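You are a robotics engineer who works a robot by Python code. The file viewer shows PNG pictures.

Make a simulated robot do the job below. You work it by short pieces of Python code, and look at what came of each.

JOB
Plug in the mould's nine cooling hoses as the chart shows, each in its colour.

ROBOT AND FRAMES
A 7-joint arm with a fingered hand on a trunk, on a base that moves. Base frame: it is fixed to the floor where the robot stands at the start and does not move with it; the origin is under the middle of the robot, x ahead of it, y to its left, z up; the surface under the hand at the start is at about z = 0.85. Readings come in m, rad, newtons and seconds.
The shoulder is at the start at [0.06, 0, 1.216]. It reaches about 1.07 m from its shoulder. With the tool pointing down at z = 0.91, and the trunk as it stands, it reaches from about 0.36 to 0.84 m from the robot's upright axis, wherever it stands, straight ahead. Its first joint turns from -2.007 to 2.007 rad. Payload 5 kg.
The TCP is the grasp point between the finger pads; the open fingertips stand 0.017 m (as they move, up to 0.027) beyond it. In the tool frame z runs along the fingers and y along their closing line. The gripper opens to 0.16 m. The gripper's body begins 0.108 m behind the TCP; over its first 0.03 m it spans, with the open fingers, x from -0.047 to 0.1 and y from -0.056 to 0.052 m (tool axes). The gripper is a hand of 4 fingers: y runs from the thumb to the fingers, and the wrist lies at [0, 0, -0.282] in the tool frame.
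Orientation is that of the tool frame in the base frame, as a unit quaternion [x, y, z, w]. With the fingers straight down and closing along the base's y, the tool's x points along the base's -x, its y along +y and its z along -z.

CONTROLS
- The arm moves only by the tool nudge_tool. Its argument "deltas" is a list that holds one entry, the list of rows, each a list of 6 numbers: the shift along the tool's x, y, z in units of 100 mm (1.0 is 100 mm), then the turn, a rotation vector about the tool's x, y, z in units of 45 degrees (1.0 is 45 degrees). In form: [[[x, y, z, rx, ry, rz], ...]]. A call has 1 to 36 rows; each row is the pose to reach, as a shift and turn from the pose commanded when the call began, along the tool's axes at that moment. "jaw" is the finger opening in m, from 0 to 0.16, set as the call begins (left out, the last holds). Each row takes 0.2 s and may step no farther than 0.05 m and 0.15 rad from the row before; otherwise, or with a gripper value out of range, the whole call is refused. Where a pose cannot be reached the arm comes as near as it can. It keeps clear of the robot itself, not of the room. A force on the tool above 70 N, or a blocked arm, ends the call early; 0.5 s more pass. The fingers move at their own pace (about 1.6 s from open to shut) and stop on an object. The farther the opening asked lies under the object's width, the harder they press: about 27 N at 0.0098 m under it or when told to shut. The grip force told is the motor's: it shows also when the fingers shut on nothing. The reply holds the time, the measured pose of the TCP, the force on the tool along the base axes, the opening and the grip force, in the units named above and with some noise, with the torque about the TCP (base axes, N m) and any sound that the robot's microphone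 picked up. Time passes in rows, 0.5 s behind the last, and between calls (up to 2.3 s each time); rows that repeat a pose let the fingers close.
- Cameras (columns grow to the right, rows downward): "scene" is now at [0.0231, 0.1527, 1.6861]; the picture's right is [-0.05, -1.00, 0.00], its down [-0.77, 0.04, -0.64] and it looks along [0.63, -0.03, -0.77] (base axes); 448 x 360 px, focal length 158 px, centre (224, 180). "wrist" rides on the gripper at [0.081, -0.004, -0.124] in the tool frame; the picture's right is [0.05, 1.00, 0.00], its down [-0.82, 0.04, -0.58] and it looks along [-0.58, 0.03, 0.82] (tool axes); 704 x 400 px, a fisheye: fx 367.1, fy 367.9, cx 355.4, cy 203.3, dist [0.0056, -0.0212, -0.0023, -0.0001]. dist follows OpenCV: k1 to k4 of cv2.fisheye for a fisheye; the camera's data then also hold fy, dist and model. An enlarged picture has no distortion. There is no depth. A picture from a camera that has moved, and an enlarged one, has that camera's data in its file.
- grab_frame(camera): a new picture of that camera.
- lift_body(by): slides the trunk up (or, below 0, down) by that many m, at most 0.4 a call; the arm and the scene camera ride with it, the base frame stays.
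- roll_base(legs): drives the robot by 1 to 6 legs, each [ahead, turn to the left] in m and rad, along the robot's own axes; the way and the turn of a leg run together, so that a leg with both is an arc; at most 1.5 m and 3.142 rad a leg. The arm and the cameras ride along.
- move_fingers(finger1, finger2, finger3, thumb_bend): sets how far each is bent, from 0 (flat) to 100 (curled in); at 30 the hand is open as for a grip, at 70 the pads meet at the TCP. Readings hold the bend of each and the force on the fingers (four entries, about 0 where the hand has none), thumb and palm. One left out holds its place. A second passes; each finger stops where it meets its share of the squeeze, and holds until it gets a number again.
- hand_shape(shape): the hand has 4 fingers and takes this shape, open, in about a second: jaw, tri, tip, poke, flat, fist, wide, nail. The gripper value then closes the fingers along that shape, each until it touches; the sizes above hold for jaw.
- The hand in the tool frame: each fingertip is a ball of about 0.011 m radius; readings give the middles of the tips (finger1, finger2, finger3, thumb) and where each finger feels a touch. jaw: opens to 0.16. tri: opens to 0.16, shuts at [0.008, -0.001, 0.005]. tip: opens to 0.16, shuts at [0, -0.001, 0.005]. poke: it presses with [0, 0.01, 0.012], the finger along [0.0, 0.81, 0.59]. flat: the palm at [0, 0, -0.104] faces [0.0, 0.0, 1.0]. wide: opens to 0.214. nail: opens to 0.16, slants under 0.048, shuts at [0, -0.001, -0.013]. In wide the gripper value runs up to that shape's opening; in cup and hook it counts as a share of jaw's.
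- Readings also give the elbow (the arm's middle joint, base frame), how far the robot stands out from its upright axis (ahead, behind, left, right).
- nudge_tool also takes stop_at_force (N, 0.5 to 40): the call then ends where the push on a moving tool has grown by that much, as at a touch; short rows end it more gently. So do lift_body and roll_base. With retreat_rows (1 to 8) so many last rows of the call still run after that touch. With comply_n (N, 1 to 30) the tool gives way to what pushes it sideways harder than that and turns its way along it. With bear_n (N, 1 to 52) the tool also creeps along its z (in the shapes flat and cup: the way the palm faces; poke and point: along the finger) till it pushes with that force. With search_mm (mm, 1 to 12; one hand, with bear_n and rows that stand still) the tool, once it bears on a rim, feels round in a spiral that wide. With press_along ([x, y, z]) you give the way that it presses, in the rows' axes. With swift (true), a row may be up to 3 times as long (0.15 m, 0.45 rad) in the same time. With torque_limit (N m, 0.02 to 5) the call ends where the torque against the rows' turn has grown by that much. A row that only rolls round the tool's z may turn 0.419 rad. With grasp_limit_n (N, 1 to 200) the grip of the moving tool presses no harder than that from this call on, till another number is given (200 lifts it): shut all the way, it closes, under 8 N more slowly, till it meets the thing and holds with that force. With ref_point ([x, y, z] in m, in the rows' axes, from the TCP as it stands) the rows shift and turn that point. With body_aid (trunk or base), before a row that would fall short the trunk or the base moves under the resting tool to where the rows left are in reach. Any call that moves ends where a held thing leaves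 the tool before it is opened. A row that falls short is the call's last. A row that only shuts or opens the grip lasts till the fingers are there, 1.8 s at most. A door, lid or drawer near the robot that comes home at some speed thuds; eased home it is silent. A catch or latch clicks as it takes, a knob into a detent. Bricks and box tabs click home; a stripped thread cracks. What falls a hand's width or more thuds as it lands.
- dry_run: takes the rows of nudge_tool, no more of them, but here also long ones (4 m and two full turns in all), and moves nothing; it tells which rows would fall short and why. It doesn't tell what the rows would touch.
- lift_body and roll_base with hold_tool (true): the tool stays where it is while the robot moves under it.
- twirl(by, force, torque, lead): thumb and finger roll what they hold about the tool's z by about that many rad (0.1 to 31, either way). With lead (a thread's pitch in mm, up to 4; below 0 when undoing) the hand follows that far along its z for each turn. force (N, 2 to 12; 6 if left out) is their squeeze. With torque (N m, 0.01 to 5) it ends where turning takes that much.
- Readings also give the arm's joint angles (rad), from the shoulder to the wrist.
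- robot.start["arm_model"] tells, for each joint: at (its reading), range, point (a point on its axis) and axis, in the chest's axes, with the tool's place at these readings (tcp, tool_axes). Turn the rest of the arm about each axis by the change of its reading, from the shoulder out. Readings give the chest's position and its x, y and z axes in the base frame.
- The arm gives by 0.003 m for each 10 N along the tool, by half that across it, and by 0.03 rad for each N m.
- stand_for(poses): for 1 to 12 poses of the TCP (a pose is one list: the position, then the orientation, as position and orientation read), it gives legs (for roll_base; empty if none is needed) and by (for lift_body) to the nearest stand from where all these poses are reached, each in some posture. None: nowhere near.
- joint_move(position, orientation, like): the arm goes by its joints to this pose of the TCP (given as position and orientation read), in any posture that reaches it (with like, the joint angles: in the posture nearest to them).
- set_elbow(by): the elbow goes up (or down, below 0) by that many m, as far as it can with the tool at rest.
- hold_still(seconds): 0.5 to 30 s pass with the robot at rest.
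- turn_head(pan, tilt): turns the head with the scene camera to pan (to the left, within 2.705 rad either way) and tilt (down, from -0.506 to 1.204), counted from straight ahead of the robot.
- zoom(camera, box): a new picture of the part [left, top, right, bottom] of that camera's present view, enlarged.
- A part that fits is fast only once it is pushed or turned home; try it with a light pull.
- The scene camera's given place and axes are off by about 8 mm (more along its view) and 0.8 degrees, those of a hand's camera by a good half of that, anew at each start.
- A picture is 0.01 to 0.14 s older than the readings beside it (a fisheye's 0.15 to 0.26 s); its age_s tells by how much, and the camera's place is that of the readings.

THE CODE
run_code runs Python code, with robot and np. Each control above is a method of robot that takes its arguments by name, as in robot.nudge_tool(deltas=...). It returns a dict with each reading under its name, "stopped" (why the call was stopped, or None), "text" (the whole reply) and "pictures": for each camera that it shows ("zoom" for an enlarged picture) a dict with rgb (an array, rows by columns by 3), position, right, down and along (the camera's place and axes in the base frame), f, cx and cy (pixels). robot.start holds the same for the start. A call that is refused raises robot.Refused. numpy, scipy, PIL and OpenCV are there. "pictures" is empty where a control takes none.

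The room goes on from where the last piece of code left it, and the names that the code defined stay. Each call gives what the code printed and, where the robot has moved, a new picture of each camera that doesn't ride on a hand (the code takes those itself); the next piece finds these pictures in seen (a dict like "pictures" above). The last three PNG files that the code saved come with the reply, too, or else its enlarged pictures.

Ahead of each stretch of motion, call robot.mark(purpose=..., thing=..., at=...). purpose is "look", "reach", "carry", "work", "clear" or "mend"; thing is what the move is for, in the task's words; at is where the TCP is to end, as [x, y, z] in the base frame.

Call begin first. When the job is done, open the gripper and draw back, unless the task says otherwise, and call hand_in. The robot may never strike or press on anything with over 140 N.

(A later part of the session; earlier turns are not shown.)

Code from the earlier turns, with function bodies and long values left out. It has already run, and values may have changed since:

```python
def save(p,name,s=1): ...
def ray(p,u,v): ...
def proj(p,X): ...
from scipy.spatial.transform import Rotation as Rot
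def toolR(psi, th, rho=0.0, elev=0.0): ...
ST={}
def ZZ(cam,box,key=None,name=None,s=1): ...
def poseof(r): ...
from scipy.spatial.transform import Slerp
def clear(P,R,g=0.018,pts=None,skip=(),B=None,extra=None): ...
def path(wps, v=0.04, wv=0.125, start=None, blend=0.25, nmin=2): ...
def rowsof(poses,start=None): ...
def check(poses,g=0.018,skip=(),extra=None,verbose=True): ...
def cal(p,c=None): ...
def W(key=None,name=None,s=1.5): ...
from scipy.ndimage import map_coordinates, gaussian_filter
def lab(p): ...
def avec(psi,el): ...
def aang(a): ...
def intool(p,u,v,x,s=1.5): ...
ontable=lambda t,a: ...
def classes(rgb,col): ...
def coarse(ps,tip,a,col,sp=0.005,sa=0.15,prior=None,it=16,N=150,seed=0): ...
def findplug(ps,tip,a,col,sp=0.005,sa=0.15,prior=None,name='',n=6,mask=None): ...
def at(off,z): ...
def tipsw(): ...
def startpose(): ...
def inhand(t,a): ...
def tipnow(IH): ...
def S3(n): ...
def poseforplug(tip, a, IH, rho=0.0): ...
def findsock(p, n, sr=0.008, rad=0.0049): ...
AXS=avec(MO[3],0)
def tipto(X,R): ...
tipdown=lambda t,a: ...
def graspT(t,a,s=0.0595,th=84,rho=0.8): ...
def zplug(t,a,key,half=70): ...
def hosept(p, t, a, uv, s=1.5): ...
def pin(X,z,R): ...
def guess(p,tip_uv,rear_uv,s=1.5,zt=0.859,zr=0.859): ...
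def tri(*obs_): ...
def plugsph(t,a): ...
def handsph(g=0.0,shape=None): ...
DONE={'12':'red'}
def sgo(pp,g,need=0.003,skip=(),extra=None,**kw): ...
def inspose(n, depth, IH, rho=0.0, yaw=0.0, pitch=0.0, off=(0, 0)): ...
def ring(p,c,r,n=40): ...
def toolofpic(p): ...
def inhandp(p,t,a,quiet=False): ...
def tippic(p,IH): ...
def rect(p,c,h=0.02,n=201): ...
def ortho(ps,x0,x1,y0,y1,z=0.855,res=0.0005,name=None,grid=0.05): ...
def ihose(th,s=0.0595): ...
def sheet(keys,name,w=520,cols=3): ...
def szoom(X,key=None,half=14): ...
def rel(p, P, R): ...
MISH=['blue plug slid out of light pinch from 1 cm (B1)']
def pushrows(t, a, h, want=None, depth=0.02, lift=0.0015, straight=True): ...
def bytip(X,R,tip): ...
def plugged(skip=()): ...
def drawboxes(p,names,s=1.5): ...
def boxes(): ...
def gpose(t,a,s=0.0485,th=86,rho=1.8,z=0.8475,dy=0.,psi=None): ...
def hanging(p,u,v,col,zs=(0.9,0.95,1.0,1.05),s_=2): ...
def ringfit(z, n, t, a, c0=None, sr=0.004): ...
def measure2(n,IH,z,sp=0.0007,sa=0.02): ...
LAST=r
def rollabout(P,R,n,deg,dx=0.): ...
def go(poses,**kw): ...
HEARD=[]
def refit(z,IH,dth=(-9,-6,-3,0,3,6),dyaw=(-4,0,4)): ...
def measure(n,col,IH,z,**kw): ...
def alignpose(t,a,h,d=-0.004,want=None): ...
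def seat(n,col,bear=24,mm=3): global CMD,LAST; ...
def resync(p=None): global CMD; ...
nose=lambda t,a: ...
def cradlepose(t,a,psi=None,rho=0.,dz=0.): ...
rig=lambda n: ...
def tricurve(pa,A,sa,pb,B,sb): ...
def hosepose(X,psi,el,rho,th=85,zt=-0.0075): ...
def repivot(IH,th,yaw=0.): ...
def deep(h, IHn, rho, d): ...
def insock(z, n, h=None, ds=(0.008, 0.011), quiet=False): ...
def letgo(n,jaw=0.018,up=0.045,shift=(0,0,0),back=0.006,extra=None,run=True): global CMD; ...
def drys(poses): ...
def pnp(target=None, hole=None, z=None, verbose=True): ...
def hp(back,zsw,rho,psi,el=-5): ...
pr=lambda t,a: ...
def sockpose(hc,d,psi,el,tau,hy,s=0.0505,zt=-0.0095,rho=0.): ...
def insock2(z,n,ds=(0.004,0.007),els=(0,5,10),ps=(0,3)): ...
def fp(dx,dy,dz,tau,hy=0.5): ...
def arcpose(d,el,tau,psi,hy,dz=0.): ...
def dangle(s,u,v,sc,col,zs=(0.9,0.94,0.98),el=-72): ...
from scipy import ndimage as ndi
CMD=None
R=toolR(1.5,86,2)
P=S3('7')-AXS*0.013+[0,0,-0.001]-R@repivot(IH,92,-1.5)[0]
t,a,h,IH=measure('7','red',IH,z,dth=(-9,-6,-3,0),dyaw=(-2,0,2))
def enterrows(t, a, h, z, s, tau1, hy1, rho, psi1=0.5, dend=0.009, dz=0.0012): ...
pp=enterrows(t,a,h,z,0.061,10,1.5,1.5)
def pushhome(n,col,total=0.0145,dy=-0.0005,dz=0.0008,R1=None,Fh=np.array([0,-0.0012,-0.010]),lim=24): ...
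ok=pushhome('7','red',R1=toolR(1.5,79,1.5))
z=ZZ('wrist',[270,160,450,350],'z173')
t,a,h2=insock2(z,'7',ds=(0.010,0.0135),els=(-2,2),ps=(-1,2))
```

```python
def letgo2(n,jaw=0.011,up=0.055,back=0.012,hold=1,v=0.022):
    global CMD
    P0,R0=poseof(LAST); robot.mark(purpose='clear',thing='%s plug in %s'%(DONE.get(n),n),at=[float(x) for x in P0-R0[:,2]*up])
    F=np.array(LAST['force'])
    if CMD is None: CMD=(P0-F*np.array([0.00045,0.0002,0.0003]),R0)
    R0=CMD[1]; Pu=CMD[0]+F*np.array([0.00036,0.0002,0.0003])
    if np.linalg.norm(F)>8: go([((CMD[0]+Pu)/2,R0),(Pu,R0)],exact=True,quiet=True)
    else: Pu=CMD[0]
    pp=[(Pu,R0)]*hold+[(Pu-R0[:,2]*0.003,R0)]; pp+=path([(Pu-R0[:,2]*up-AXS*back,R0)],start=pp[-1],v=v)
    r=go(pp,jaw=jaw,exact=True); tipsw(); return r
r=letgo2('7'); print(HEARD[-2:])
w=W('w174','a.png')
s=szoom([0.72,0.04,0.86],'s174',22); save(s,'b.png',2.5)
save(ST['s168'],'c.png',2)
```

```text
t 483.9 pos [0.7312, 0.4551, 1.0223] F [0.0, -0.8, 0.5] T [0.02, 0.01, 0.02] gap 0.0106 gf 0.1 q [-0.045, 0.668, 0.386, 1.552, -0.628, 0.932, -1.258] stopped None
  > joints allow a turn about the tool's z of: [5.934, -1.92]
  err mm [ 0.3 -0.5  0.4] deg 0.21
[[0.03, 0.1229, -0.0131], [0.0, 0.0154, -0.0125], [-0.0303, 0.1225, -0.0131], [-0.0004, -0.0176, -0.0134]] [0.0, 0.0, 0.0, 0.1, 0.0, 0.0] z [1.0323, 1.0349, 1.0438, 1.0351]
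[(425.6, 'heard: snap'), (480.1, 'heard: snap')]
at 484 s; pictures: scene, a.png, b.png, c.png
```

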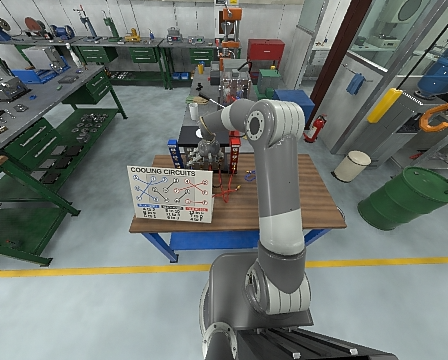

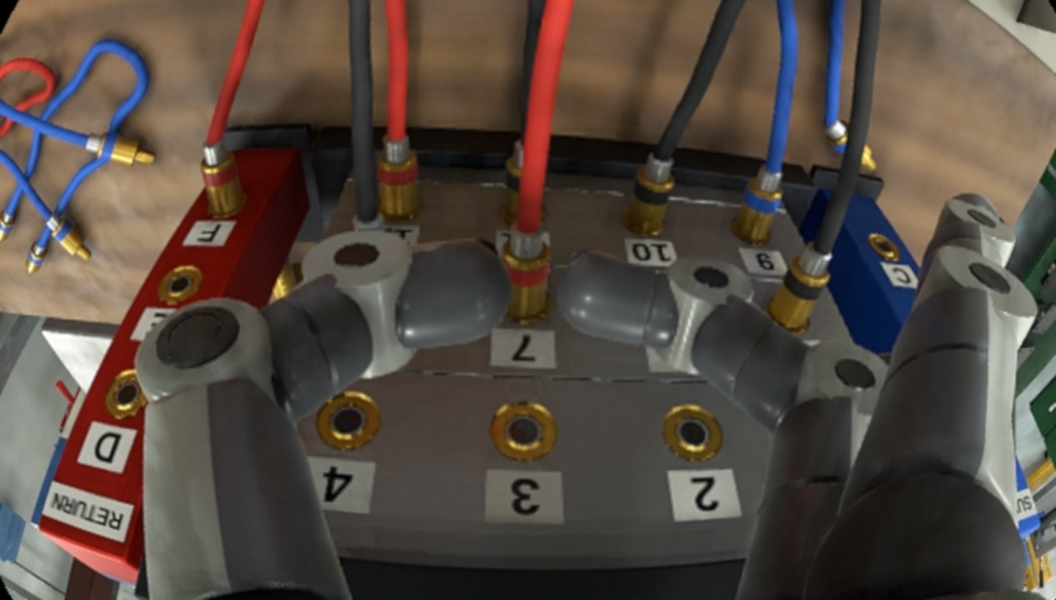

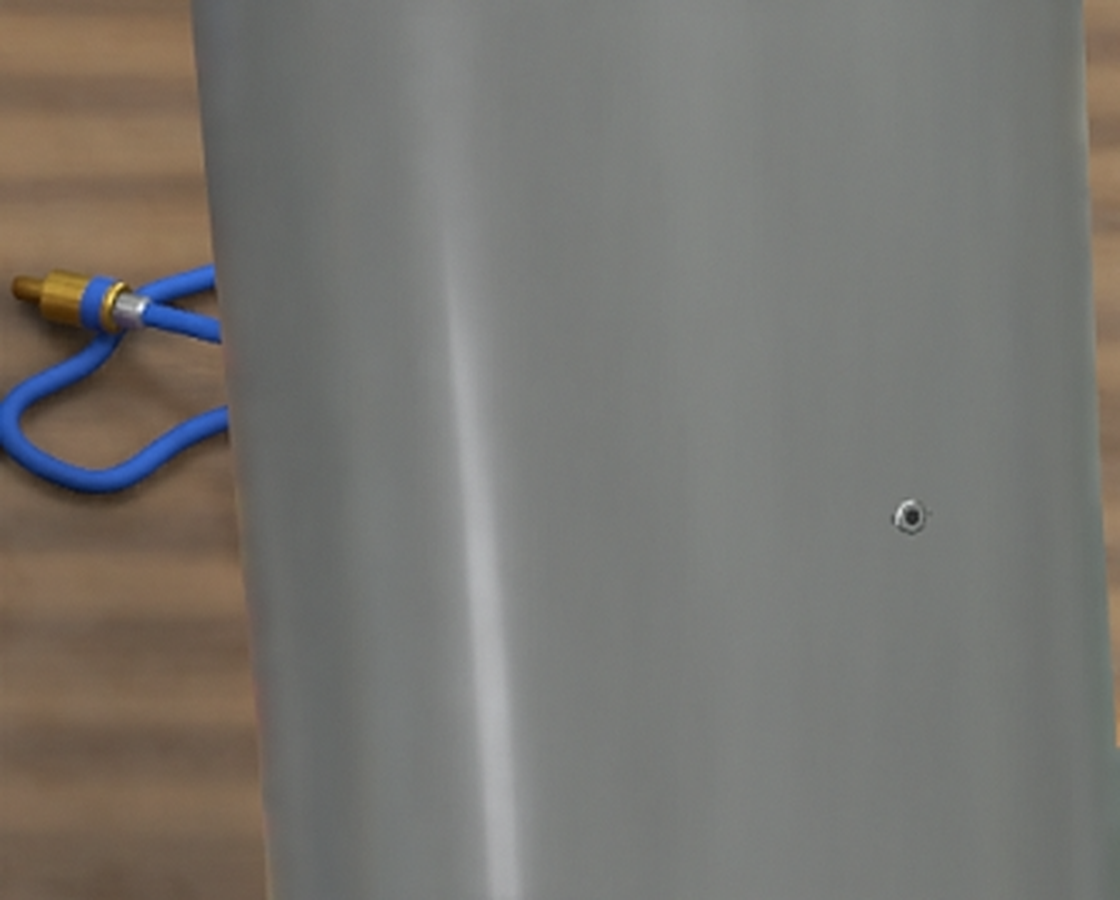

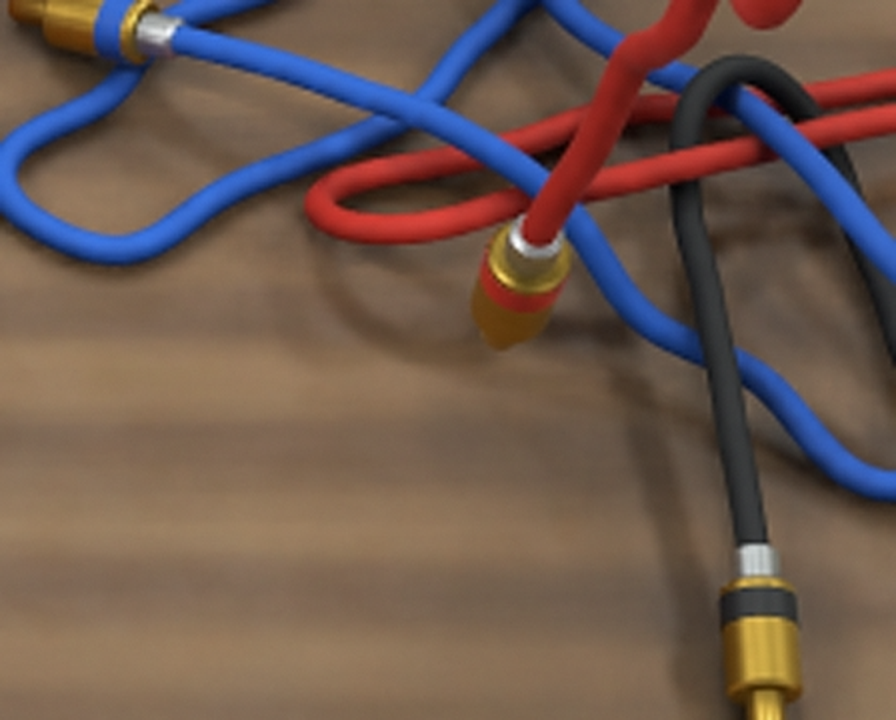

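```python
Xb=np.array([0.69,-0.025,0.872])
wps=[(np.array([0.70,0.38,1.06]),toolR(-8,84,4)),(np.array([0.68,0.15,1.03]),toolR(-90,88,2)),(np.array([0.685,-0.025,0.965]),toolR(-172,86,2))]
pp=path(wps,v=0.04,wv=0.142,start=CMD); drys(pp)
robot.mark(purpose='reach',thing='blue hose that lies through the black one',at=[float(x) for x in Xb])
r=sgo(pp,0.022,0.006,jaw=0.022,exact=True); tipsw()
w=W('w175','a.png'); z=ZZ('wrist',[230,0,470,240],'z175','b.png')
s=szoom([0.72,0.04,0.86],'s175',22); save(s,'c.png',2)
```

```text
dry: every row is in reach
24 rows; ik err 0.0001 q [ 0.23  0.85 -0.32  1.36 -0.12  1.18  0.56] 
  clear: [(-0.0164, ('f3', 'postR'), 8), (-0.0121, ('f3', 'top'), 6), (-0.008, ('f3', 'mould'), 6), (0.001, ('f1', 'postR'), 9), (0.0084, ('f1', 'top'), 8), (0.0235, ('f1', 'mould'), 7)]
NOT RUN
[[0.03, 0.1229, -0.0131], [0.0, 0.0154, -0.0125], [-0.0303, 0.1225, -0.0131], [-0.0004, -0.0176, -0.0134]] [0.0, 0.0, 0.0, 0.1, 0.0, 0.0] z [1.0323, 1.0349, 1.0438, 1.0351]
at 484 s; pictures: scene, a.png, b.png, c.png
```

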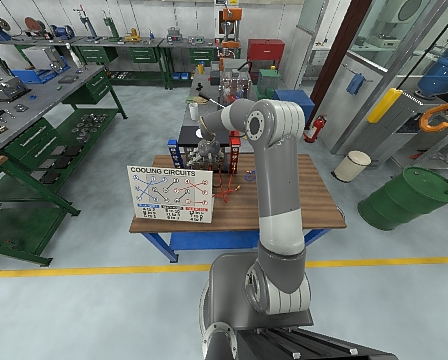

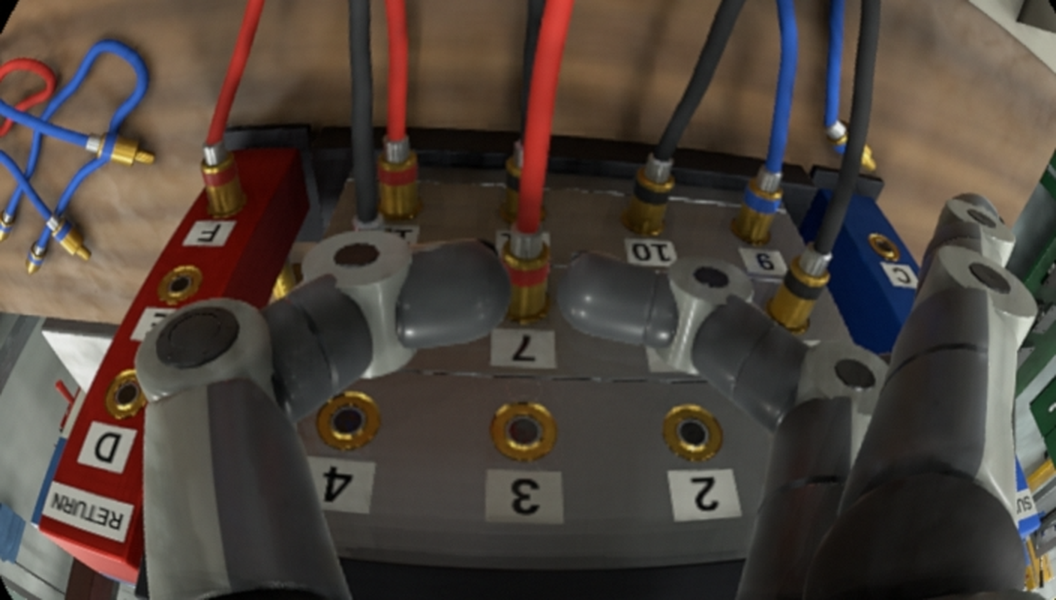

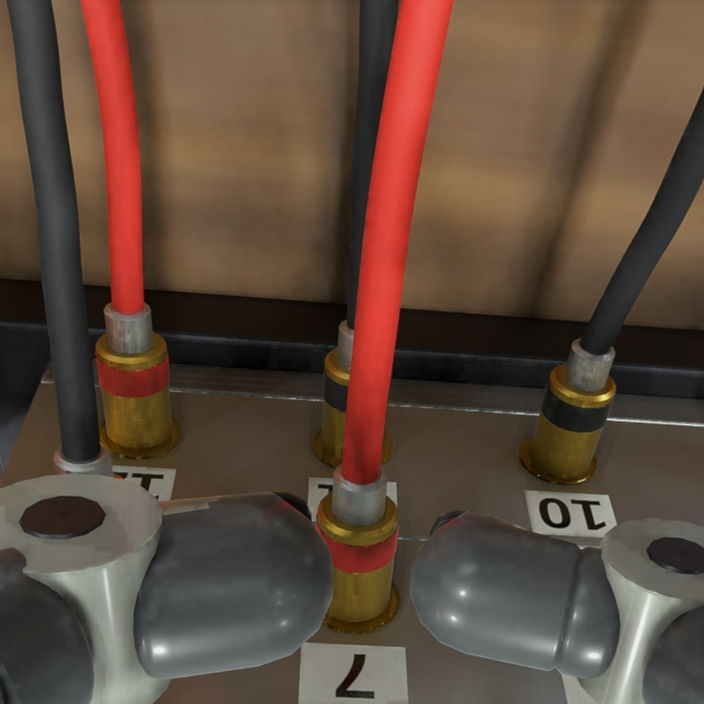

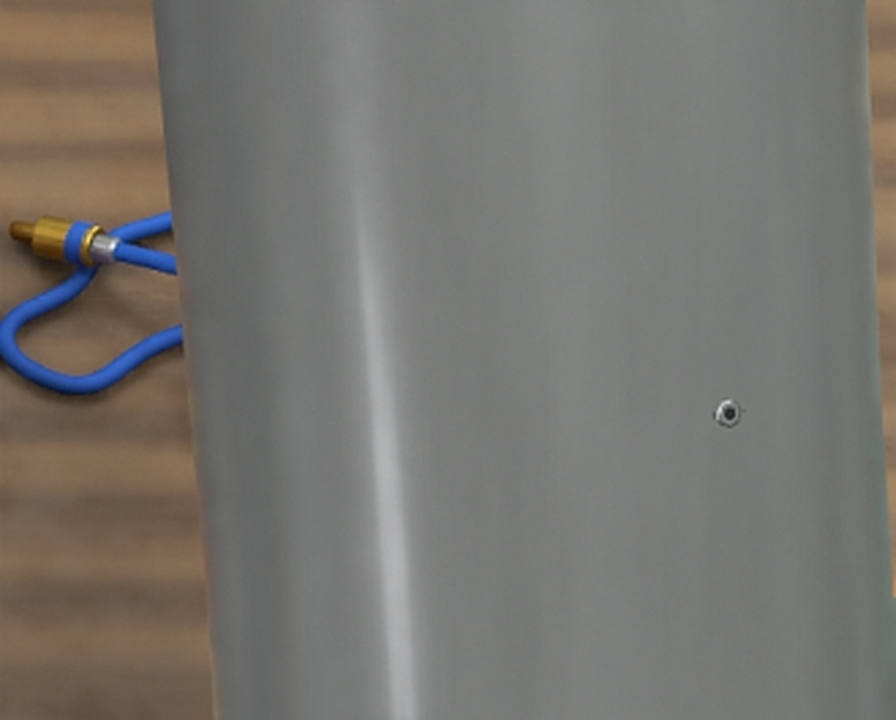

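```python
wps=[(np.array([0.705,0.39,1.06]),toolR(0,84,4)),(np.array([0.675,0.24,1.06]),toolR(-15,86,3)),(np.array([0.655,0.10,1.03]),toolR(-85,88,2)),(np.array([0.685,-0.025,0.965]),toolR(-172,86,2))]
pp=path(wps,v=0.045,wv=0.142,start=CMD)
r=sgo(pp,0.022,0.006,jaw=0.022,exact=True); tipsw()
if r:
    w=W('w175','a.png'); z=ZZ('wrist',[200,0,500,300],'z175','b.png')
    s=szoom([0.72,0.04,0.86],'s175',22); save(s,'c.png',2)
```

```text
26 rows; ik err 0.0001 q [ 0.23  0.85 -0.31  1.36 -0.13  1.18  0.56] 
  clear: [(0.0195, ('f3', 'postR'), 8), (0.0281, ('f3', 'top'), 0), (0.035, ('cam', 'chart'), 0), (0.0378, ('f3', 'mould'), 0), (0.0441, ('f1', 'postR'), 10), (0.0514, ('th', 'top'), 0)]
t 489.6 pos [0.6846, -0.0263, 0.9663] F [0.0, -0.5, -1.2] T [-0.01, 0.0, 0.01] gap 0.021 gf 0.0 q [0.218, 0.848, -0.332, 1.36, -0.115, 1.183, 0.553] stopped None
  > joints allow a turn about the tool's z of: [3.84, -4.014]
  err mm [-0.4 -1.3  1.3] deg 0.26
[[0.03, 0.1229, -0.0131], [0.0002, 0.0225, -0.0126], [-0.0299, 0.1249, -0.0154], [0.0001, -0.0242, -0.0143]] [0.0, 0.0, 0.0, 0.1, 0.0, 0.1] z [0.9821, 0.9797, 0.9886, 0.9796]
at 490 s; pictures: scene, a.png, b.png, c.png
```

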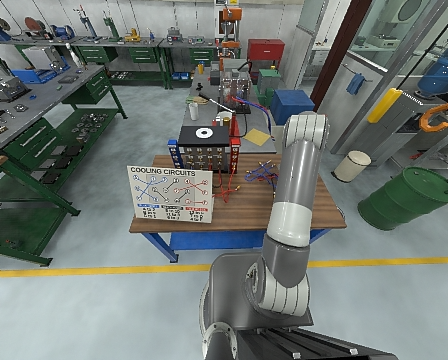

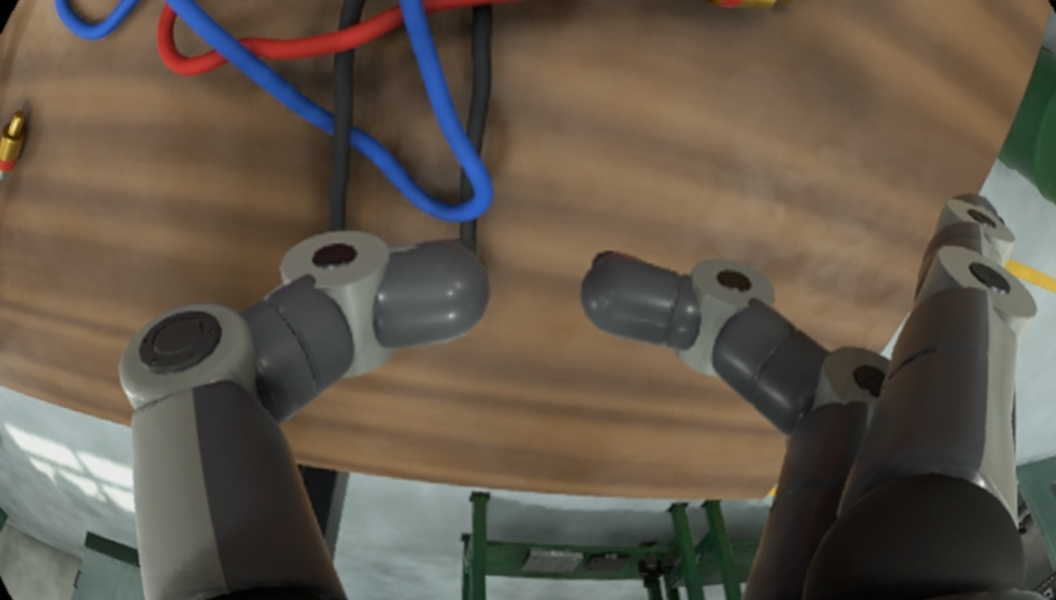

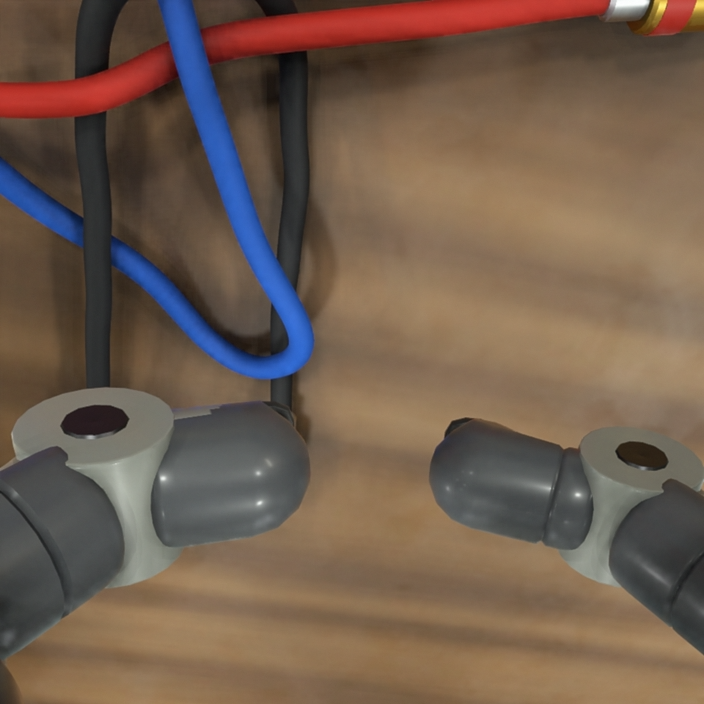

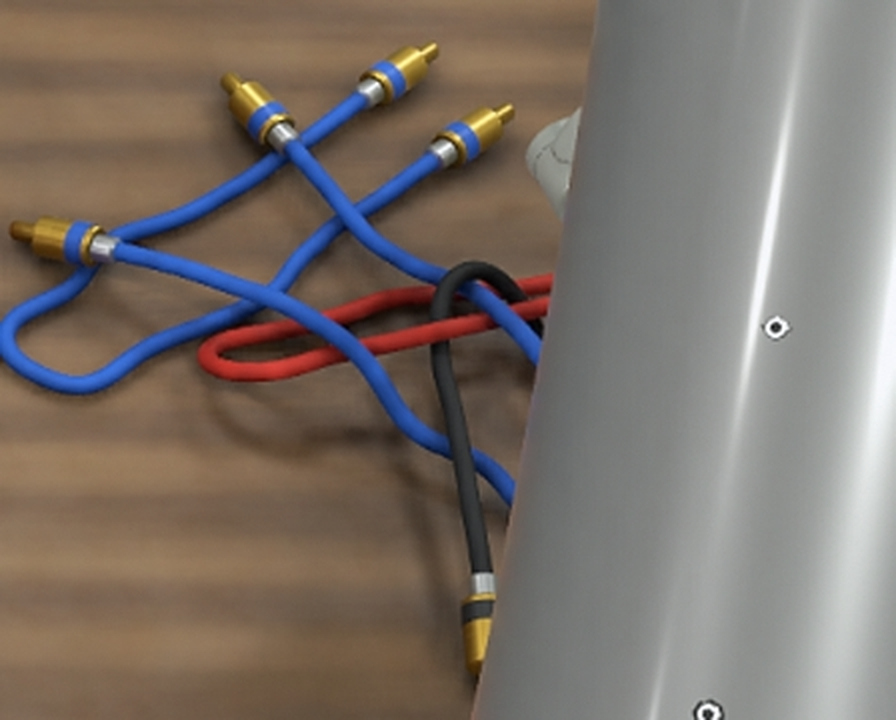

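```python
def colmask(p,col):
    im=p['rgb'].astype(np.float32); r,g,b=im[...,0],im[...,1],im[...,2]
    if col=='blue': m=(b>1.35*r)&(b>1.15*g)&(b>60)
    elif col=='red': m=(r>1.9*g)&(r>1.9*b)&(r>70)
    else: m=(im.max(2)<62)&(im.max(2)-im.min(2)<14)
    return ndi.distance_transform_edt(m)-ndi.distance_transform_edt(~m)
def hose3d(p,pts,others,col,zs=np.arange(0.852,0.93,0.001),s=1.):
    Ds=[(cal(o_),colmask(o_,col)) for o_ in others]; out=[]
    for u,v in pts:
        o,d=ray(cal(p),u/s,v/s); X=o+d*((zs-o[2])/d[2])[:,None]; sc=0; each=[]
        for q,D in Ds:
            uv=proj(q,X); val=map_coordinates(D,[uv[:,1],uv[:,0]],order=1,cval=0)*np.linalg.norm(X-q['position'],axis=1)/q['f']; val=np.clip(val,-0.004,0.004); sc=sc+val; each.append(round(float(zs[np.argmax(val)]),3))
        i=np.argmax(sc); out.append(X[i]); print((u,v),np.round(X[i],4),'score %.1f'%(sc[i]*1000/len(Ds)),each)
    return np.array(out)
oth=[ST[k] for k in('s118','s1_h2','s167','s170','w1_h2')]
b3=hose3d(z,[(185,40),(200,90),(220,150),(243,215),(272,280),(298,330),(290,362),(250,367),(205,335)],oth,'blue')
k3=hose3d(z,[(294,80),(296,160),(290,240),(281,390),(92,150),(97,230),(98,320)],oth,'black')
```

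```text
(185, 40) [0.7341 0.0254 0.883 ] score 1.5 [0.852, 0.882, 0.88, 0.852, 0.884]
(200, 90) [0.7241 0.0213 0.883 ] score 1.6 [0.852, 0.882, 0.879, 0.852, 0.884]
(220, 150) [0.7105 0.0158 0.881 ] score 1.6 [0.852, 0.88, 0.88, 0.852, 0.881]
(243, 215) [0.6941 0.0085 0.879 ] score 1.6 [0.852, 0.878, 0.879, 0.852, 0.879]
(272, 280) [ 0.677  -0.0016  0.88  ] score 1.5 [0.852, 0.878, 0.88, 0.852, 0.878]
(298, 330) [ 0.6597 -0.0115  0.875 ] score 0.1 [0.852, 0.873, 0.852, 0.852, 0.873]
(290, 362) [ 0.6524 -0.0102  0.883 ] score -0.5 [0.852, 0.882, 0.867, 0.852, 0.886]
(250, 367) [0.6384 0.0025 0.866 ] score 0.8 [0.852, 0.872, 0.859, 0.852, 0.869]
(205, 335) [0.6419 0.0194 0.855 ] score 1.5 [0.852, 0.902, 0.853, 0.852, 0.854]
(294, 80) [ 0.7268 -0.0008  0.862 ] score -1.4 [0.852, 0.862, 0.852, 0.852, 0.852]
(296, 160) [ 0.7038 -0.0041  0.852 ] score -0.9 [0.852, 0.852, 0.852, 0.852, 0.852]
(290, 240) [ 0.6792 -0.0054  0.852 ] score -0.9 [0.852, 0.852, 0.854, 0.852, 0.872]
(281, 390) [ 0.6261 -0.0092  0.858 ] score 0.9 [0.852, 0.858, 0.859, 0.852, 0.857]
(92, 150) [0.7014 0.0509 0.871 ] score 1.0 [0.852, 0.921, 0.872, 0.852, 0.863]
(97, 230) [0.6801 0.0499 0.873 ] score -0.4 [0.852, 0.86, 0.872, 0.852, 0.858]
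(98, 320) [0.6473 0.0524 0.866 ] score -0.8 [0.852, 0.852, 0.867, 0.852, 0.853]
at 490 s; pictures: none, as the robot has not moved
```

```python
X=np.array([0.691,0.007,0.879]); ZLAST=z
Pg,Rg=hosepose(X,-156,0,-2,86,zt=-0.0095); Pg,Rg=rel(z,Pg,Rg)
pp=path([(Pg+[0,0,0.03],Rg),(Pg,Rg)],start=CMD,v=0.022)
r=go(pp,exact=True,quiet=True); z=ZZ('wrist',[270,110,440,330],'z176','b.png')
r=go([CMD]*5,jaw=0.0,exact=True); tipsw(); z=ZZ('wrist',[270,110,440,330],'z177','c.png')
```

```text
t 494.1 pos [0.6912, 0.004, 0.8679] F [-0.1, 0.4, 0.3] T [0.0, -0.02, 0.04] gap 0.002 gf 12.4 q [0.26, 0.991, -0.218, 1.342, -0.091, 1.056, 0.36] stopped None
  > mean force: [0.26, -0.1, 0.8]
  > joints allow a turn about the tool's z of: [3.665, -3.84]
  err mm [ 0.6 -2.1 -1. ] deg 0.38
[[0.0297, 0.1029, 0.0012], [0.0003, 0.0104, -0.0123], [-0.03, 0.0995, 0.0032], [0.0002, -0.0159, -0.0128]] [0.3, 0.0, 0.1, 0.1, 0.1, 0.0] z [0.8611, 0.8798, 0.8637, 0.8812]
at 494 s; pictures: scene, b.png, c.png
```

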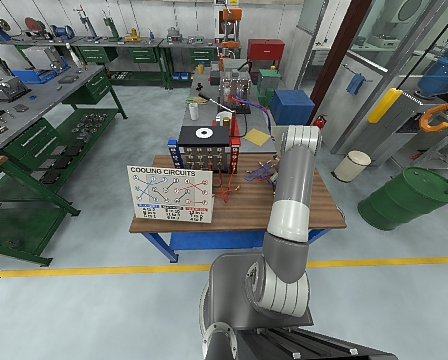

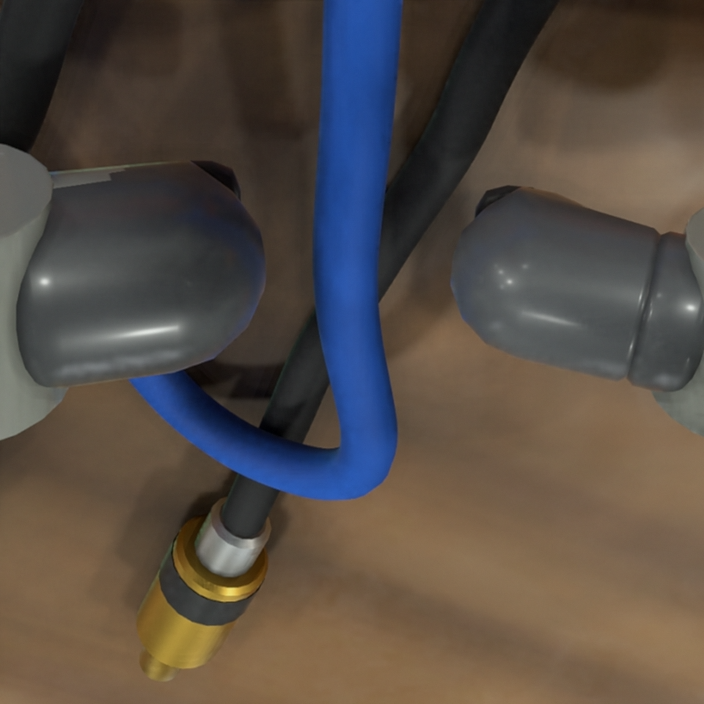

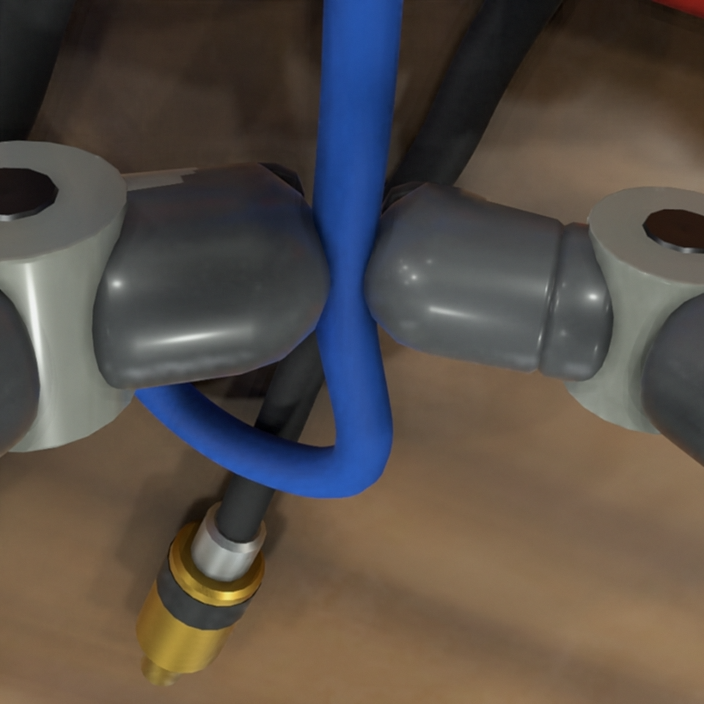

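```python
P0,R0=CMD
robot.mark(purpose='carry',thing='blue hose: draw it out of the pile and lay it aside',at=[0.62,-0.25,0.86])
wps=[hosepose([0.665,-0.008,0.900],-154,0,0,86),hosepose([0.56,-0.10,0.935],-145,0,0,86)]
pp=[CMD]+path(wps,start=CMD,v=0.02)
r=go(pp,exact=True); tipsw()
s=szoom([0.68,0.0,0.86],'s178',26); save(s,'c.png',2.3); w=W('w178','a.png')
```

```text
t 497.1 pos [0.5601, -0.1031, 0.9273] F [0.5, 0.2, -0.6] T [-0.04, 0.03, -0.03] gap 0.0006 gf 27.0 q [0.482, 0.735, -0.213, 1.665, -0.127, 0.904, 0.012] stopped None
  > joints allow a turn about the tool's z of: [4.363, -3.491]
  err mm [-0.3 -1.6 -0.2] deg 0.25
[[0.0306, 0.0952, 0.004], [0.0003, 0.0104, -0.0123], [-0.0305, 0.0947, 0.0055], [0.0001, -0.0156, -0.0133]] [0.1, 0.0, 0.1, 0.1, 0.1, 0.1] z [0.9214, 0.9396, 0.924, 0.9405]
at 497 s; pictures: scene, c.png, a.png
```

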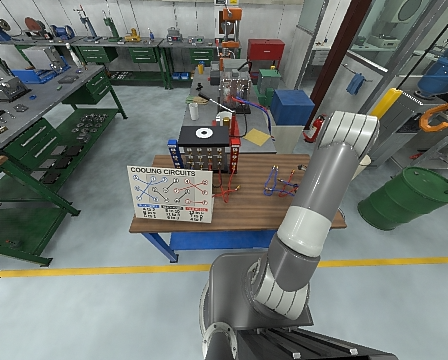

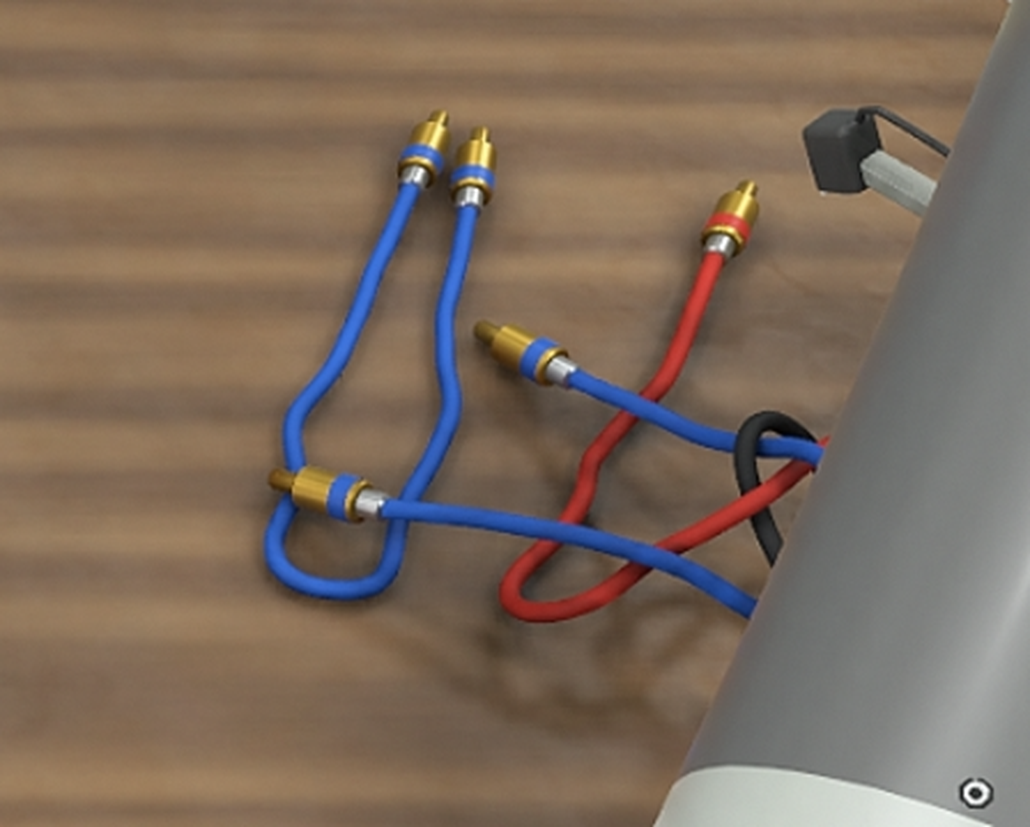

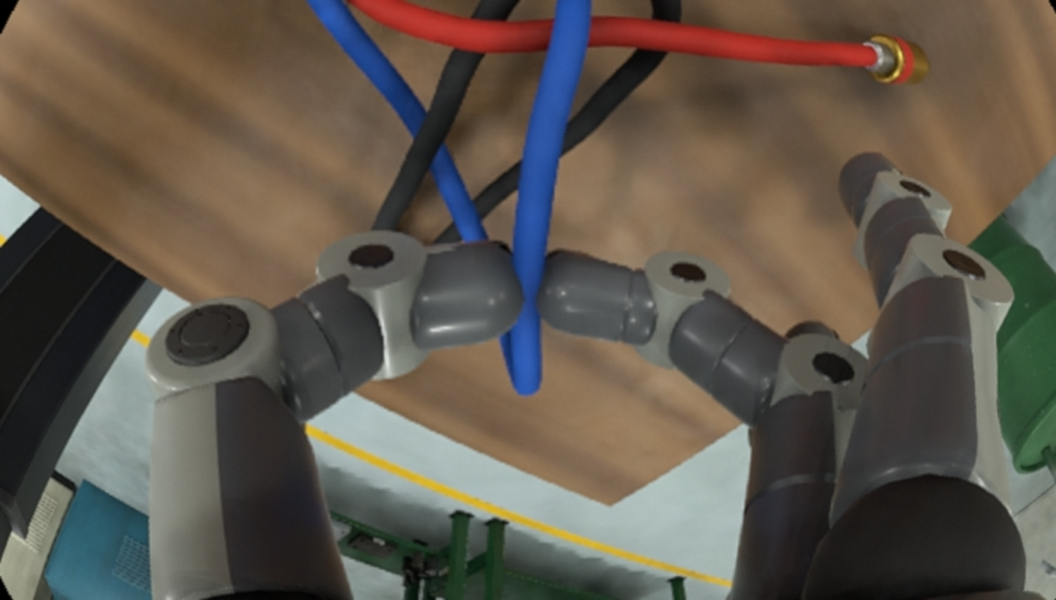

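```python
MISH.append('black and red loose hoses were dragged along when I pulled the blue one from the pile')
wps=[hosepose([0.585,-0.08,1.02],-145,18,0,86),hosepose([0.61,-0.06,1.13],-140,35,0,86)]
pp=path(wps,start=CMD,v=0.025,wv=0.1); d_=robot.dry_run(deltas=[rowsof(pp)])['text'].split('\n')[0]; print(d_)
if 'every row' in d_:
    r=go(pp,exact=True); tipsw()
    s=szoom([0.66,-0.02,0.95],'s179',38); save(s,'c.png',2.3); w=W('w179','a.png')
```

```text
every row is in reach
t 499.9 pos [0.6091, -0.0659, 1.1245] F [0.5, -0.3, -2.5] T [-0.03, 0.03, 0.01] gap 0.0005 gf 27.0 q [0.037, 0.799, -0.485, 1.225, -0.831, 1.796, -0.058] stopped None
  > joints allow a turn about the tool's z of: [4.538, -2.967]
  err mm [ 1.8 -1.7  0.3] deg 0.48
[[0.0306, 0.0952, 0.004], [0.0003, 0.0104, -0.0123], [-0.0305, 0.0947, 0.0055], [0.0001, -0.0156, -0.0133]] [0.0, 0.0, 0.0, 0.0, 0.0, 0.0] z [1.1029, 1.134, 1.1401, 1.1347]
at 501 s; pictures: scene, c.png, a.png
```

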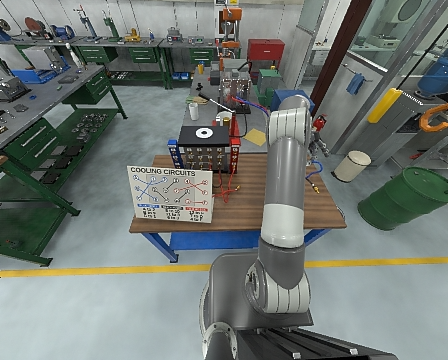

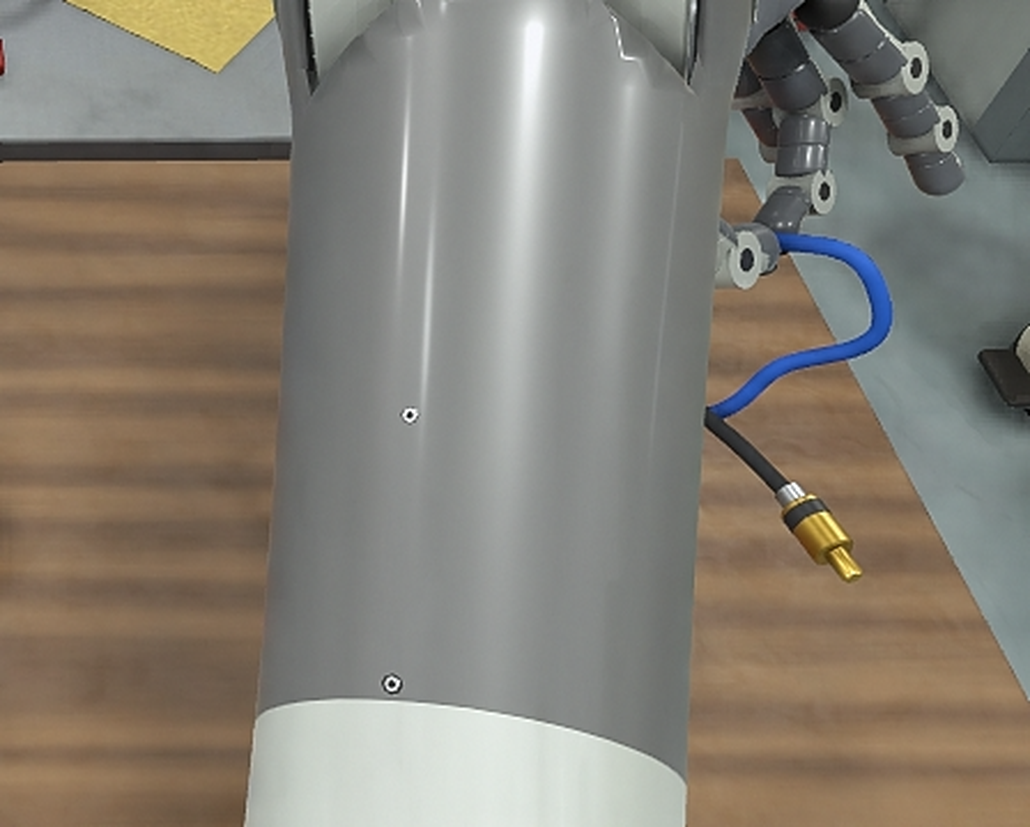

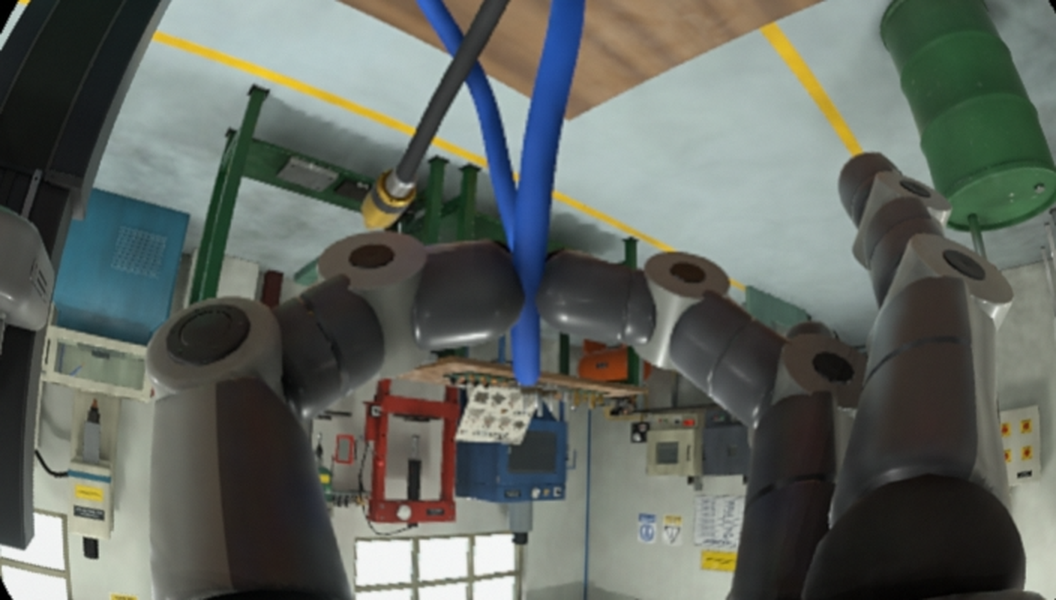

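```python
wps=[hosepose([0.58,-0.12,1.05],-142,22,0,86),hosepose([0.54,-0.19,0.97],-140,5,0,86)]
pp=path(wps,start=CMD,v=0.025,wv=0.1)
r=go(pp,exact=True); tipsw()
s=szoom([0.66,-0.05,0.88],'s180',30); save(s,'c.png',2.3); w=W('w180','a.png')
```

```text
t 504.4 pos [0.5402, -0.1938, 0.9635] F [0.6, 0.0, -0.4] T [-0.01, -0.01, 0.0] gap 0.0006 gf 11.8 q [0.564, 0.782, -0.251, 1.478, -0.267, 1.07, -0.168] stopped None
  > joints allow a turn about the tool's z of: [4.538, -3.142]
  err mm [ 0.1 -1.9  0.9] deg 0.29
[[0.0301, 0.0919, 0.0054], [0.0003, 0.0104, -0.0123], [-0.0292, 0.0921, 0.0057], [0.0001, -0.0156, -0.0133]] [0.0, 0.0, 0.1, 0.1, 0.0, 0.0] z [0.9537, 0.9756, 0.9628, 0.9766]
at 504 s; pictures: scene, c.png, a.png
```

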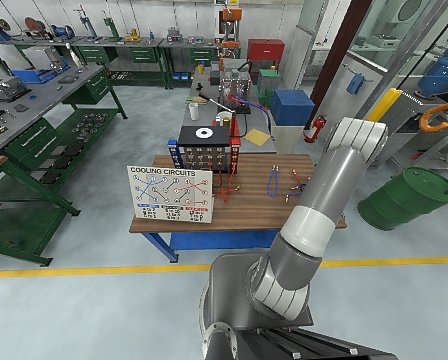

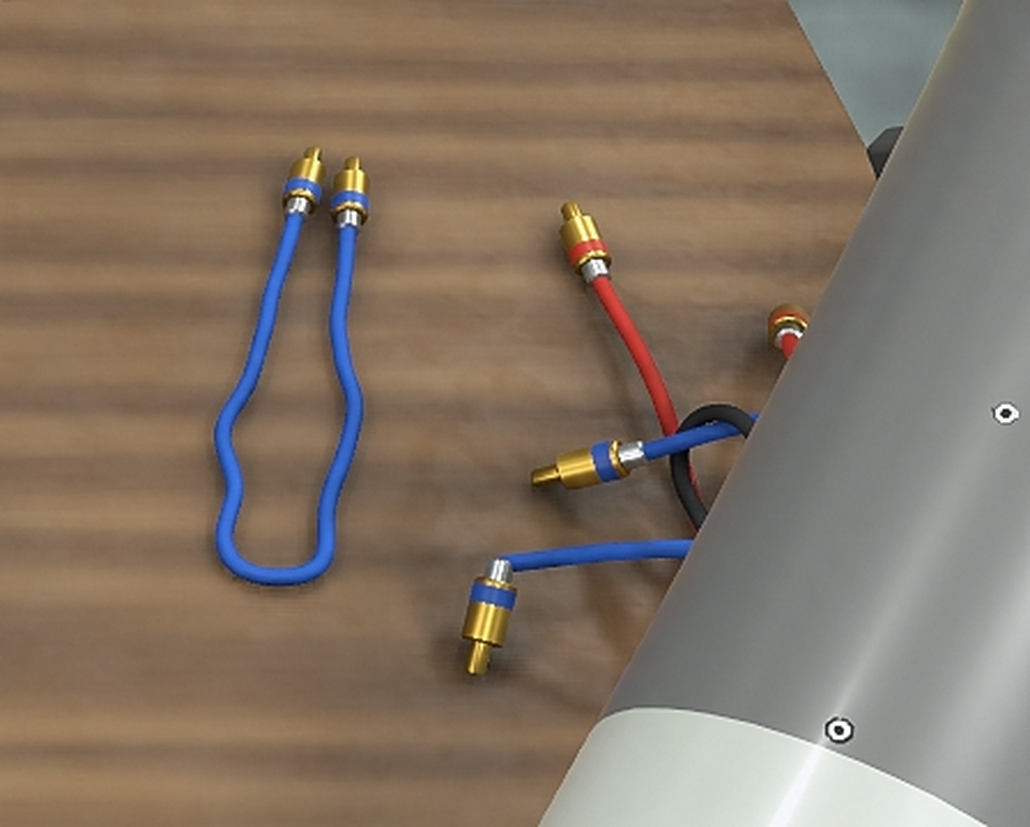

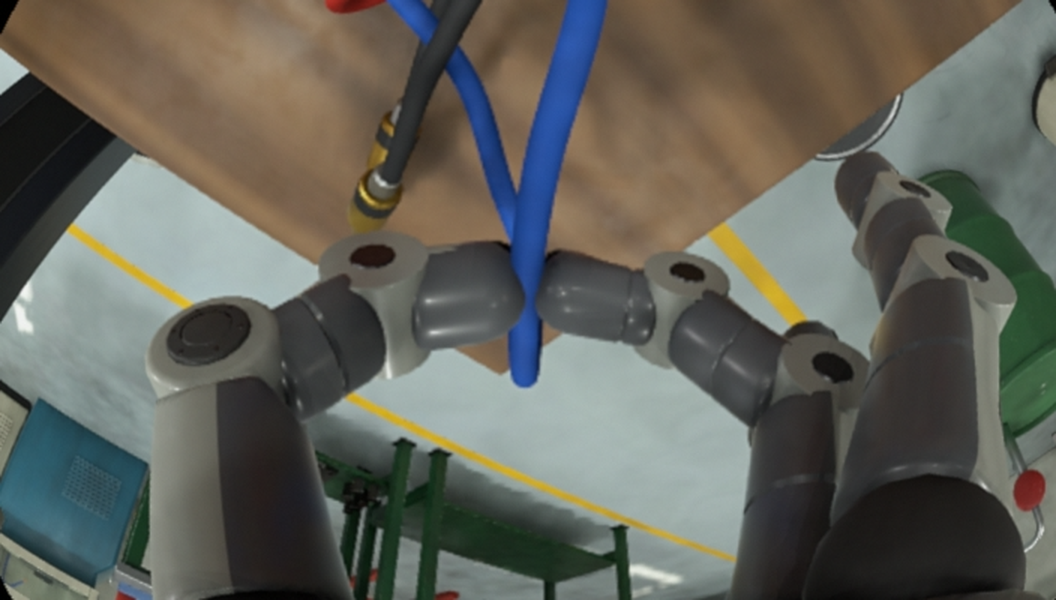

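```python
wps=[hosepose([0.56,-0.17,1.06],-130,25,0,86),hosepose([0.585,-0.15,1.17],-100,55,0,86)]
pp=path(wps,start=CMD,v=0.025,wv=0.12); d_=robot.dry_run(deltas=[rowsof(pp)])['text'].split('\n')[0]; print(d_); check(pp,0.)
if 'every row' in d_:
    r=go(pp+[pp[-1]]*2,exact=True); tipsw()
    s=szoom([0.6,-0.1,0.98],'s181',42); save(s,'c.png',2.3); w=W('w181','a.png')
```

```text
every row is in reach
12 rows; ik err 0.0000 q [-0.17  0.58 -0.65  1.75 -1.19  1.06  0.12] 
  clear: [(0.1026, ('f1', 'table'), 0), (0.1143, ('f3', 'table'), 0), (0.1243, ('th', 'table'), 0), (0.1249, ('f2', 'table'), 0), (0.2111, ('cam', 'table'), 0), (0.2212, ('palm', 'table'), 0)]
t 507.5 pos [0.5869, -0.158, 1.166] F [-0.4, 0.2, -3.3] T [-0.02, -0.02, -0.02] gap 0.0002 gf 28.0 q [-0.148, 0.578, -0.621, 1.745, -1.206, 1.077, 0.126] stopped None
  > mean force: [0.12, -0.13, -3.37]
  > joints allow a turn about the tool's z of: [4.538, -3.142]
  err mm [ 1.5 -1.4 -0.1] deg 0.31
[[0.0296, 0.0937, 0.0035], [0.0003, 0.0104, -0.0123], [-0.0296, 0.0945, 0.0055], [0.0003, -0.0154, -0.0126]] [0.0, 0.1, 0.0, 0.0, 0.0, 0.0] z [1.1393, 1.1721, 1.189, 1.1722]
at 509 s; pictures: scene, c.png, a.png
```

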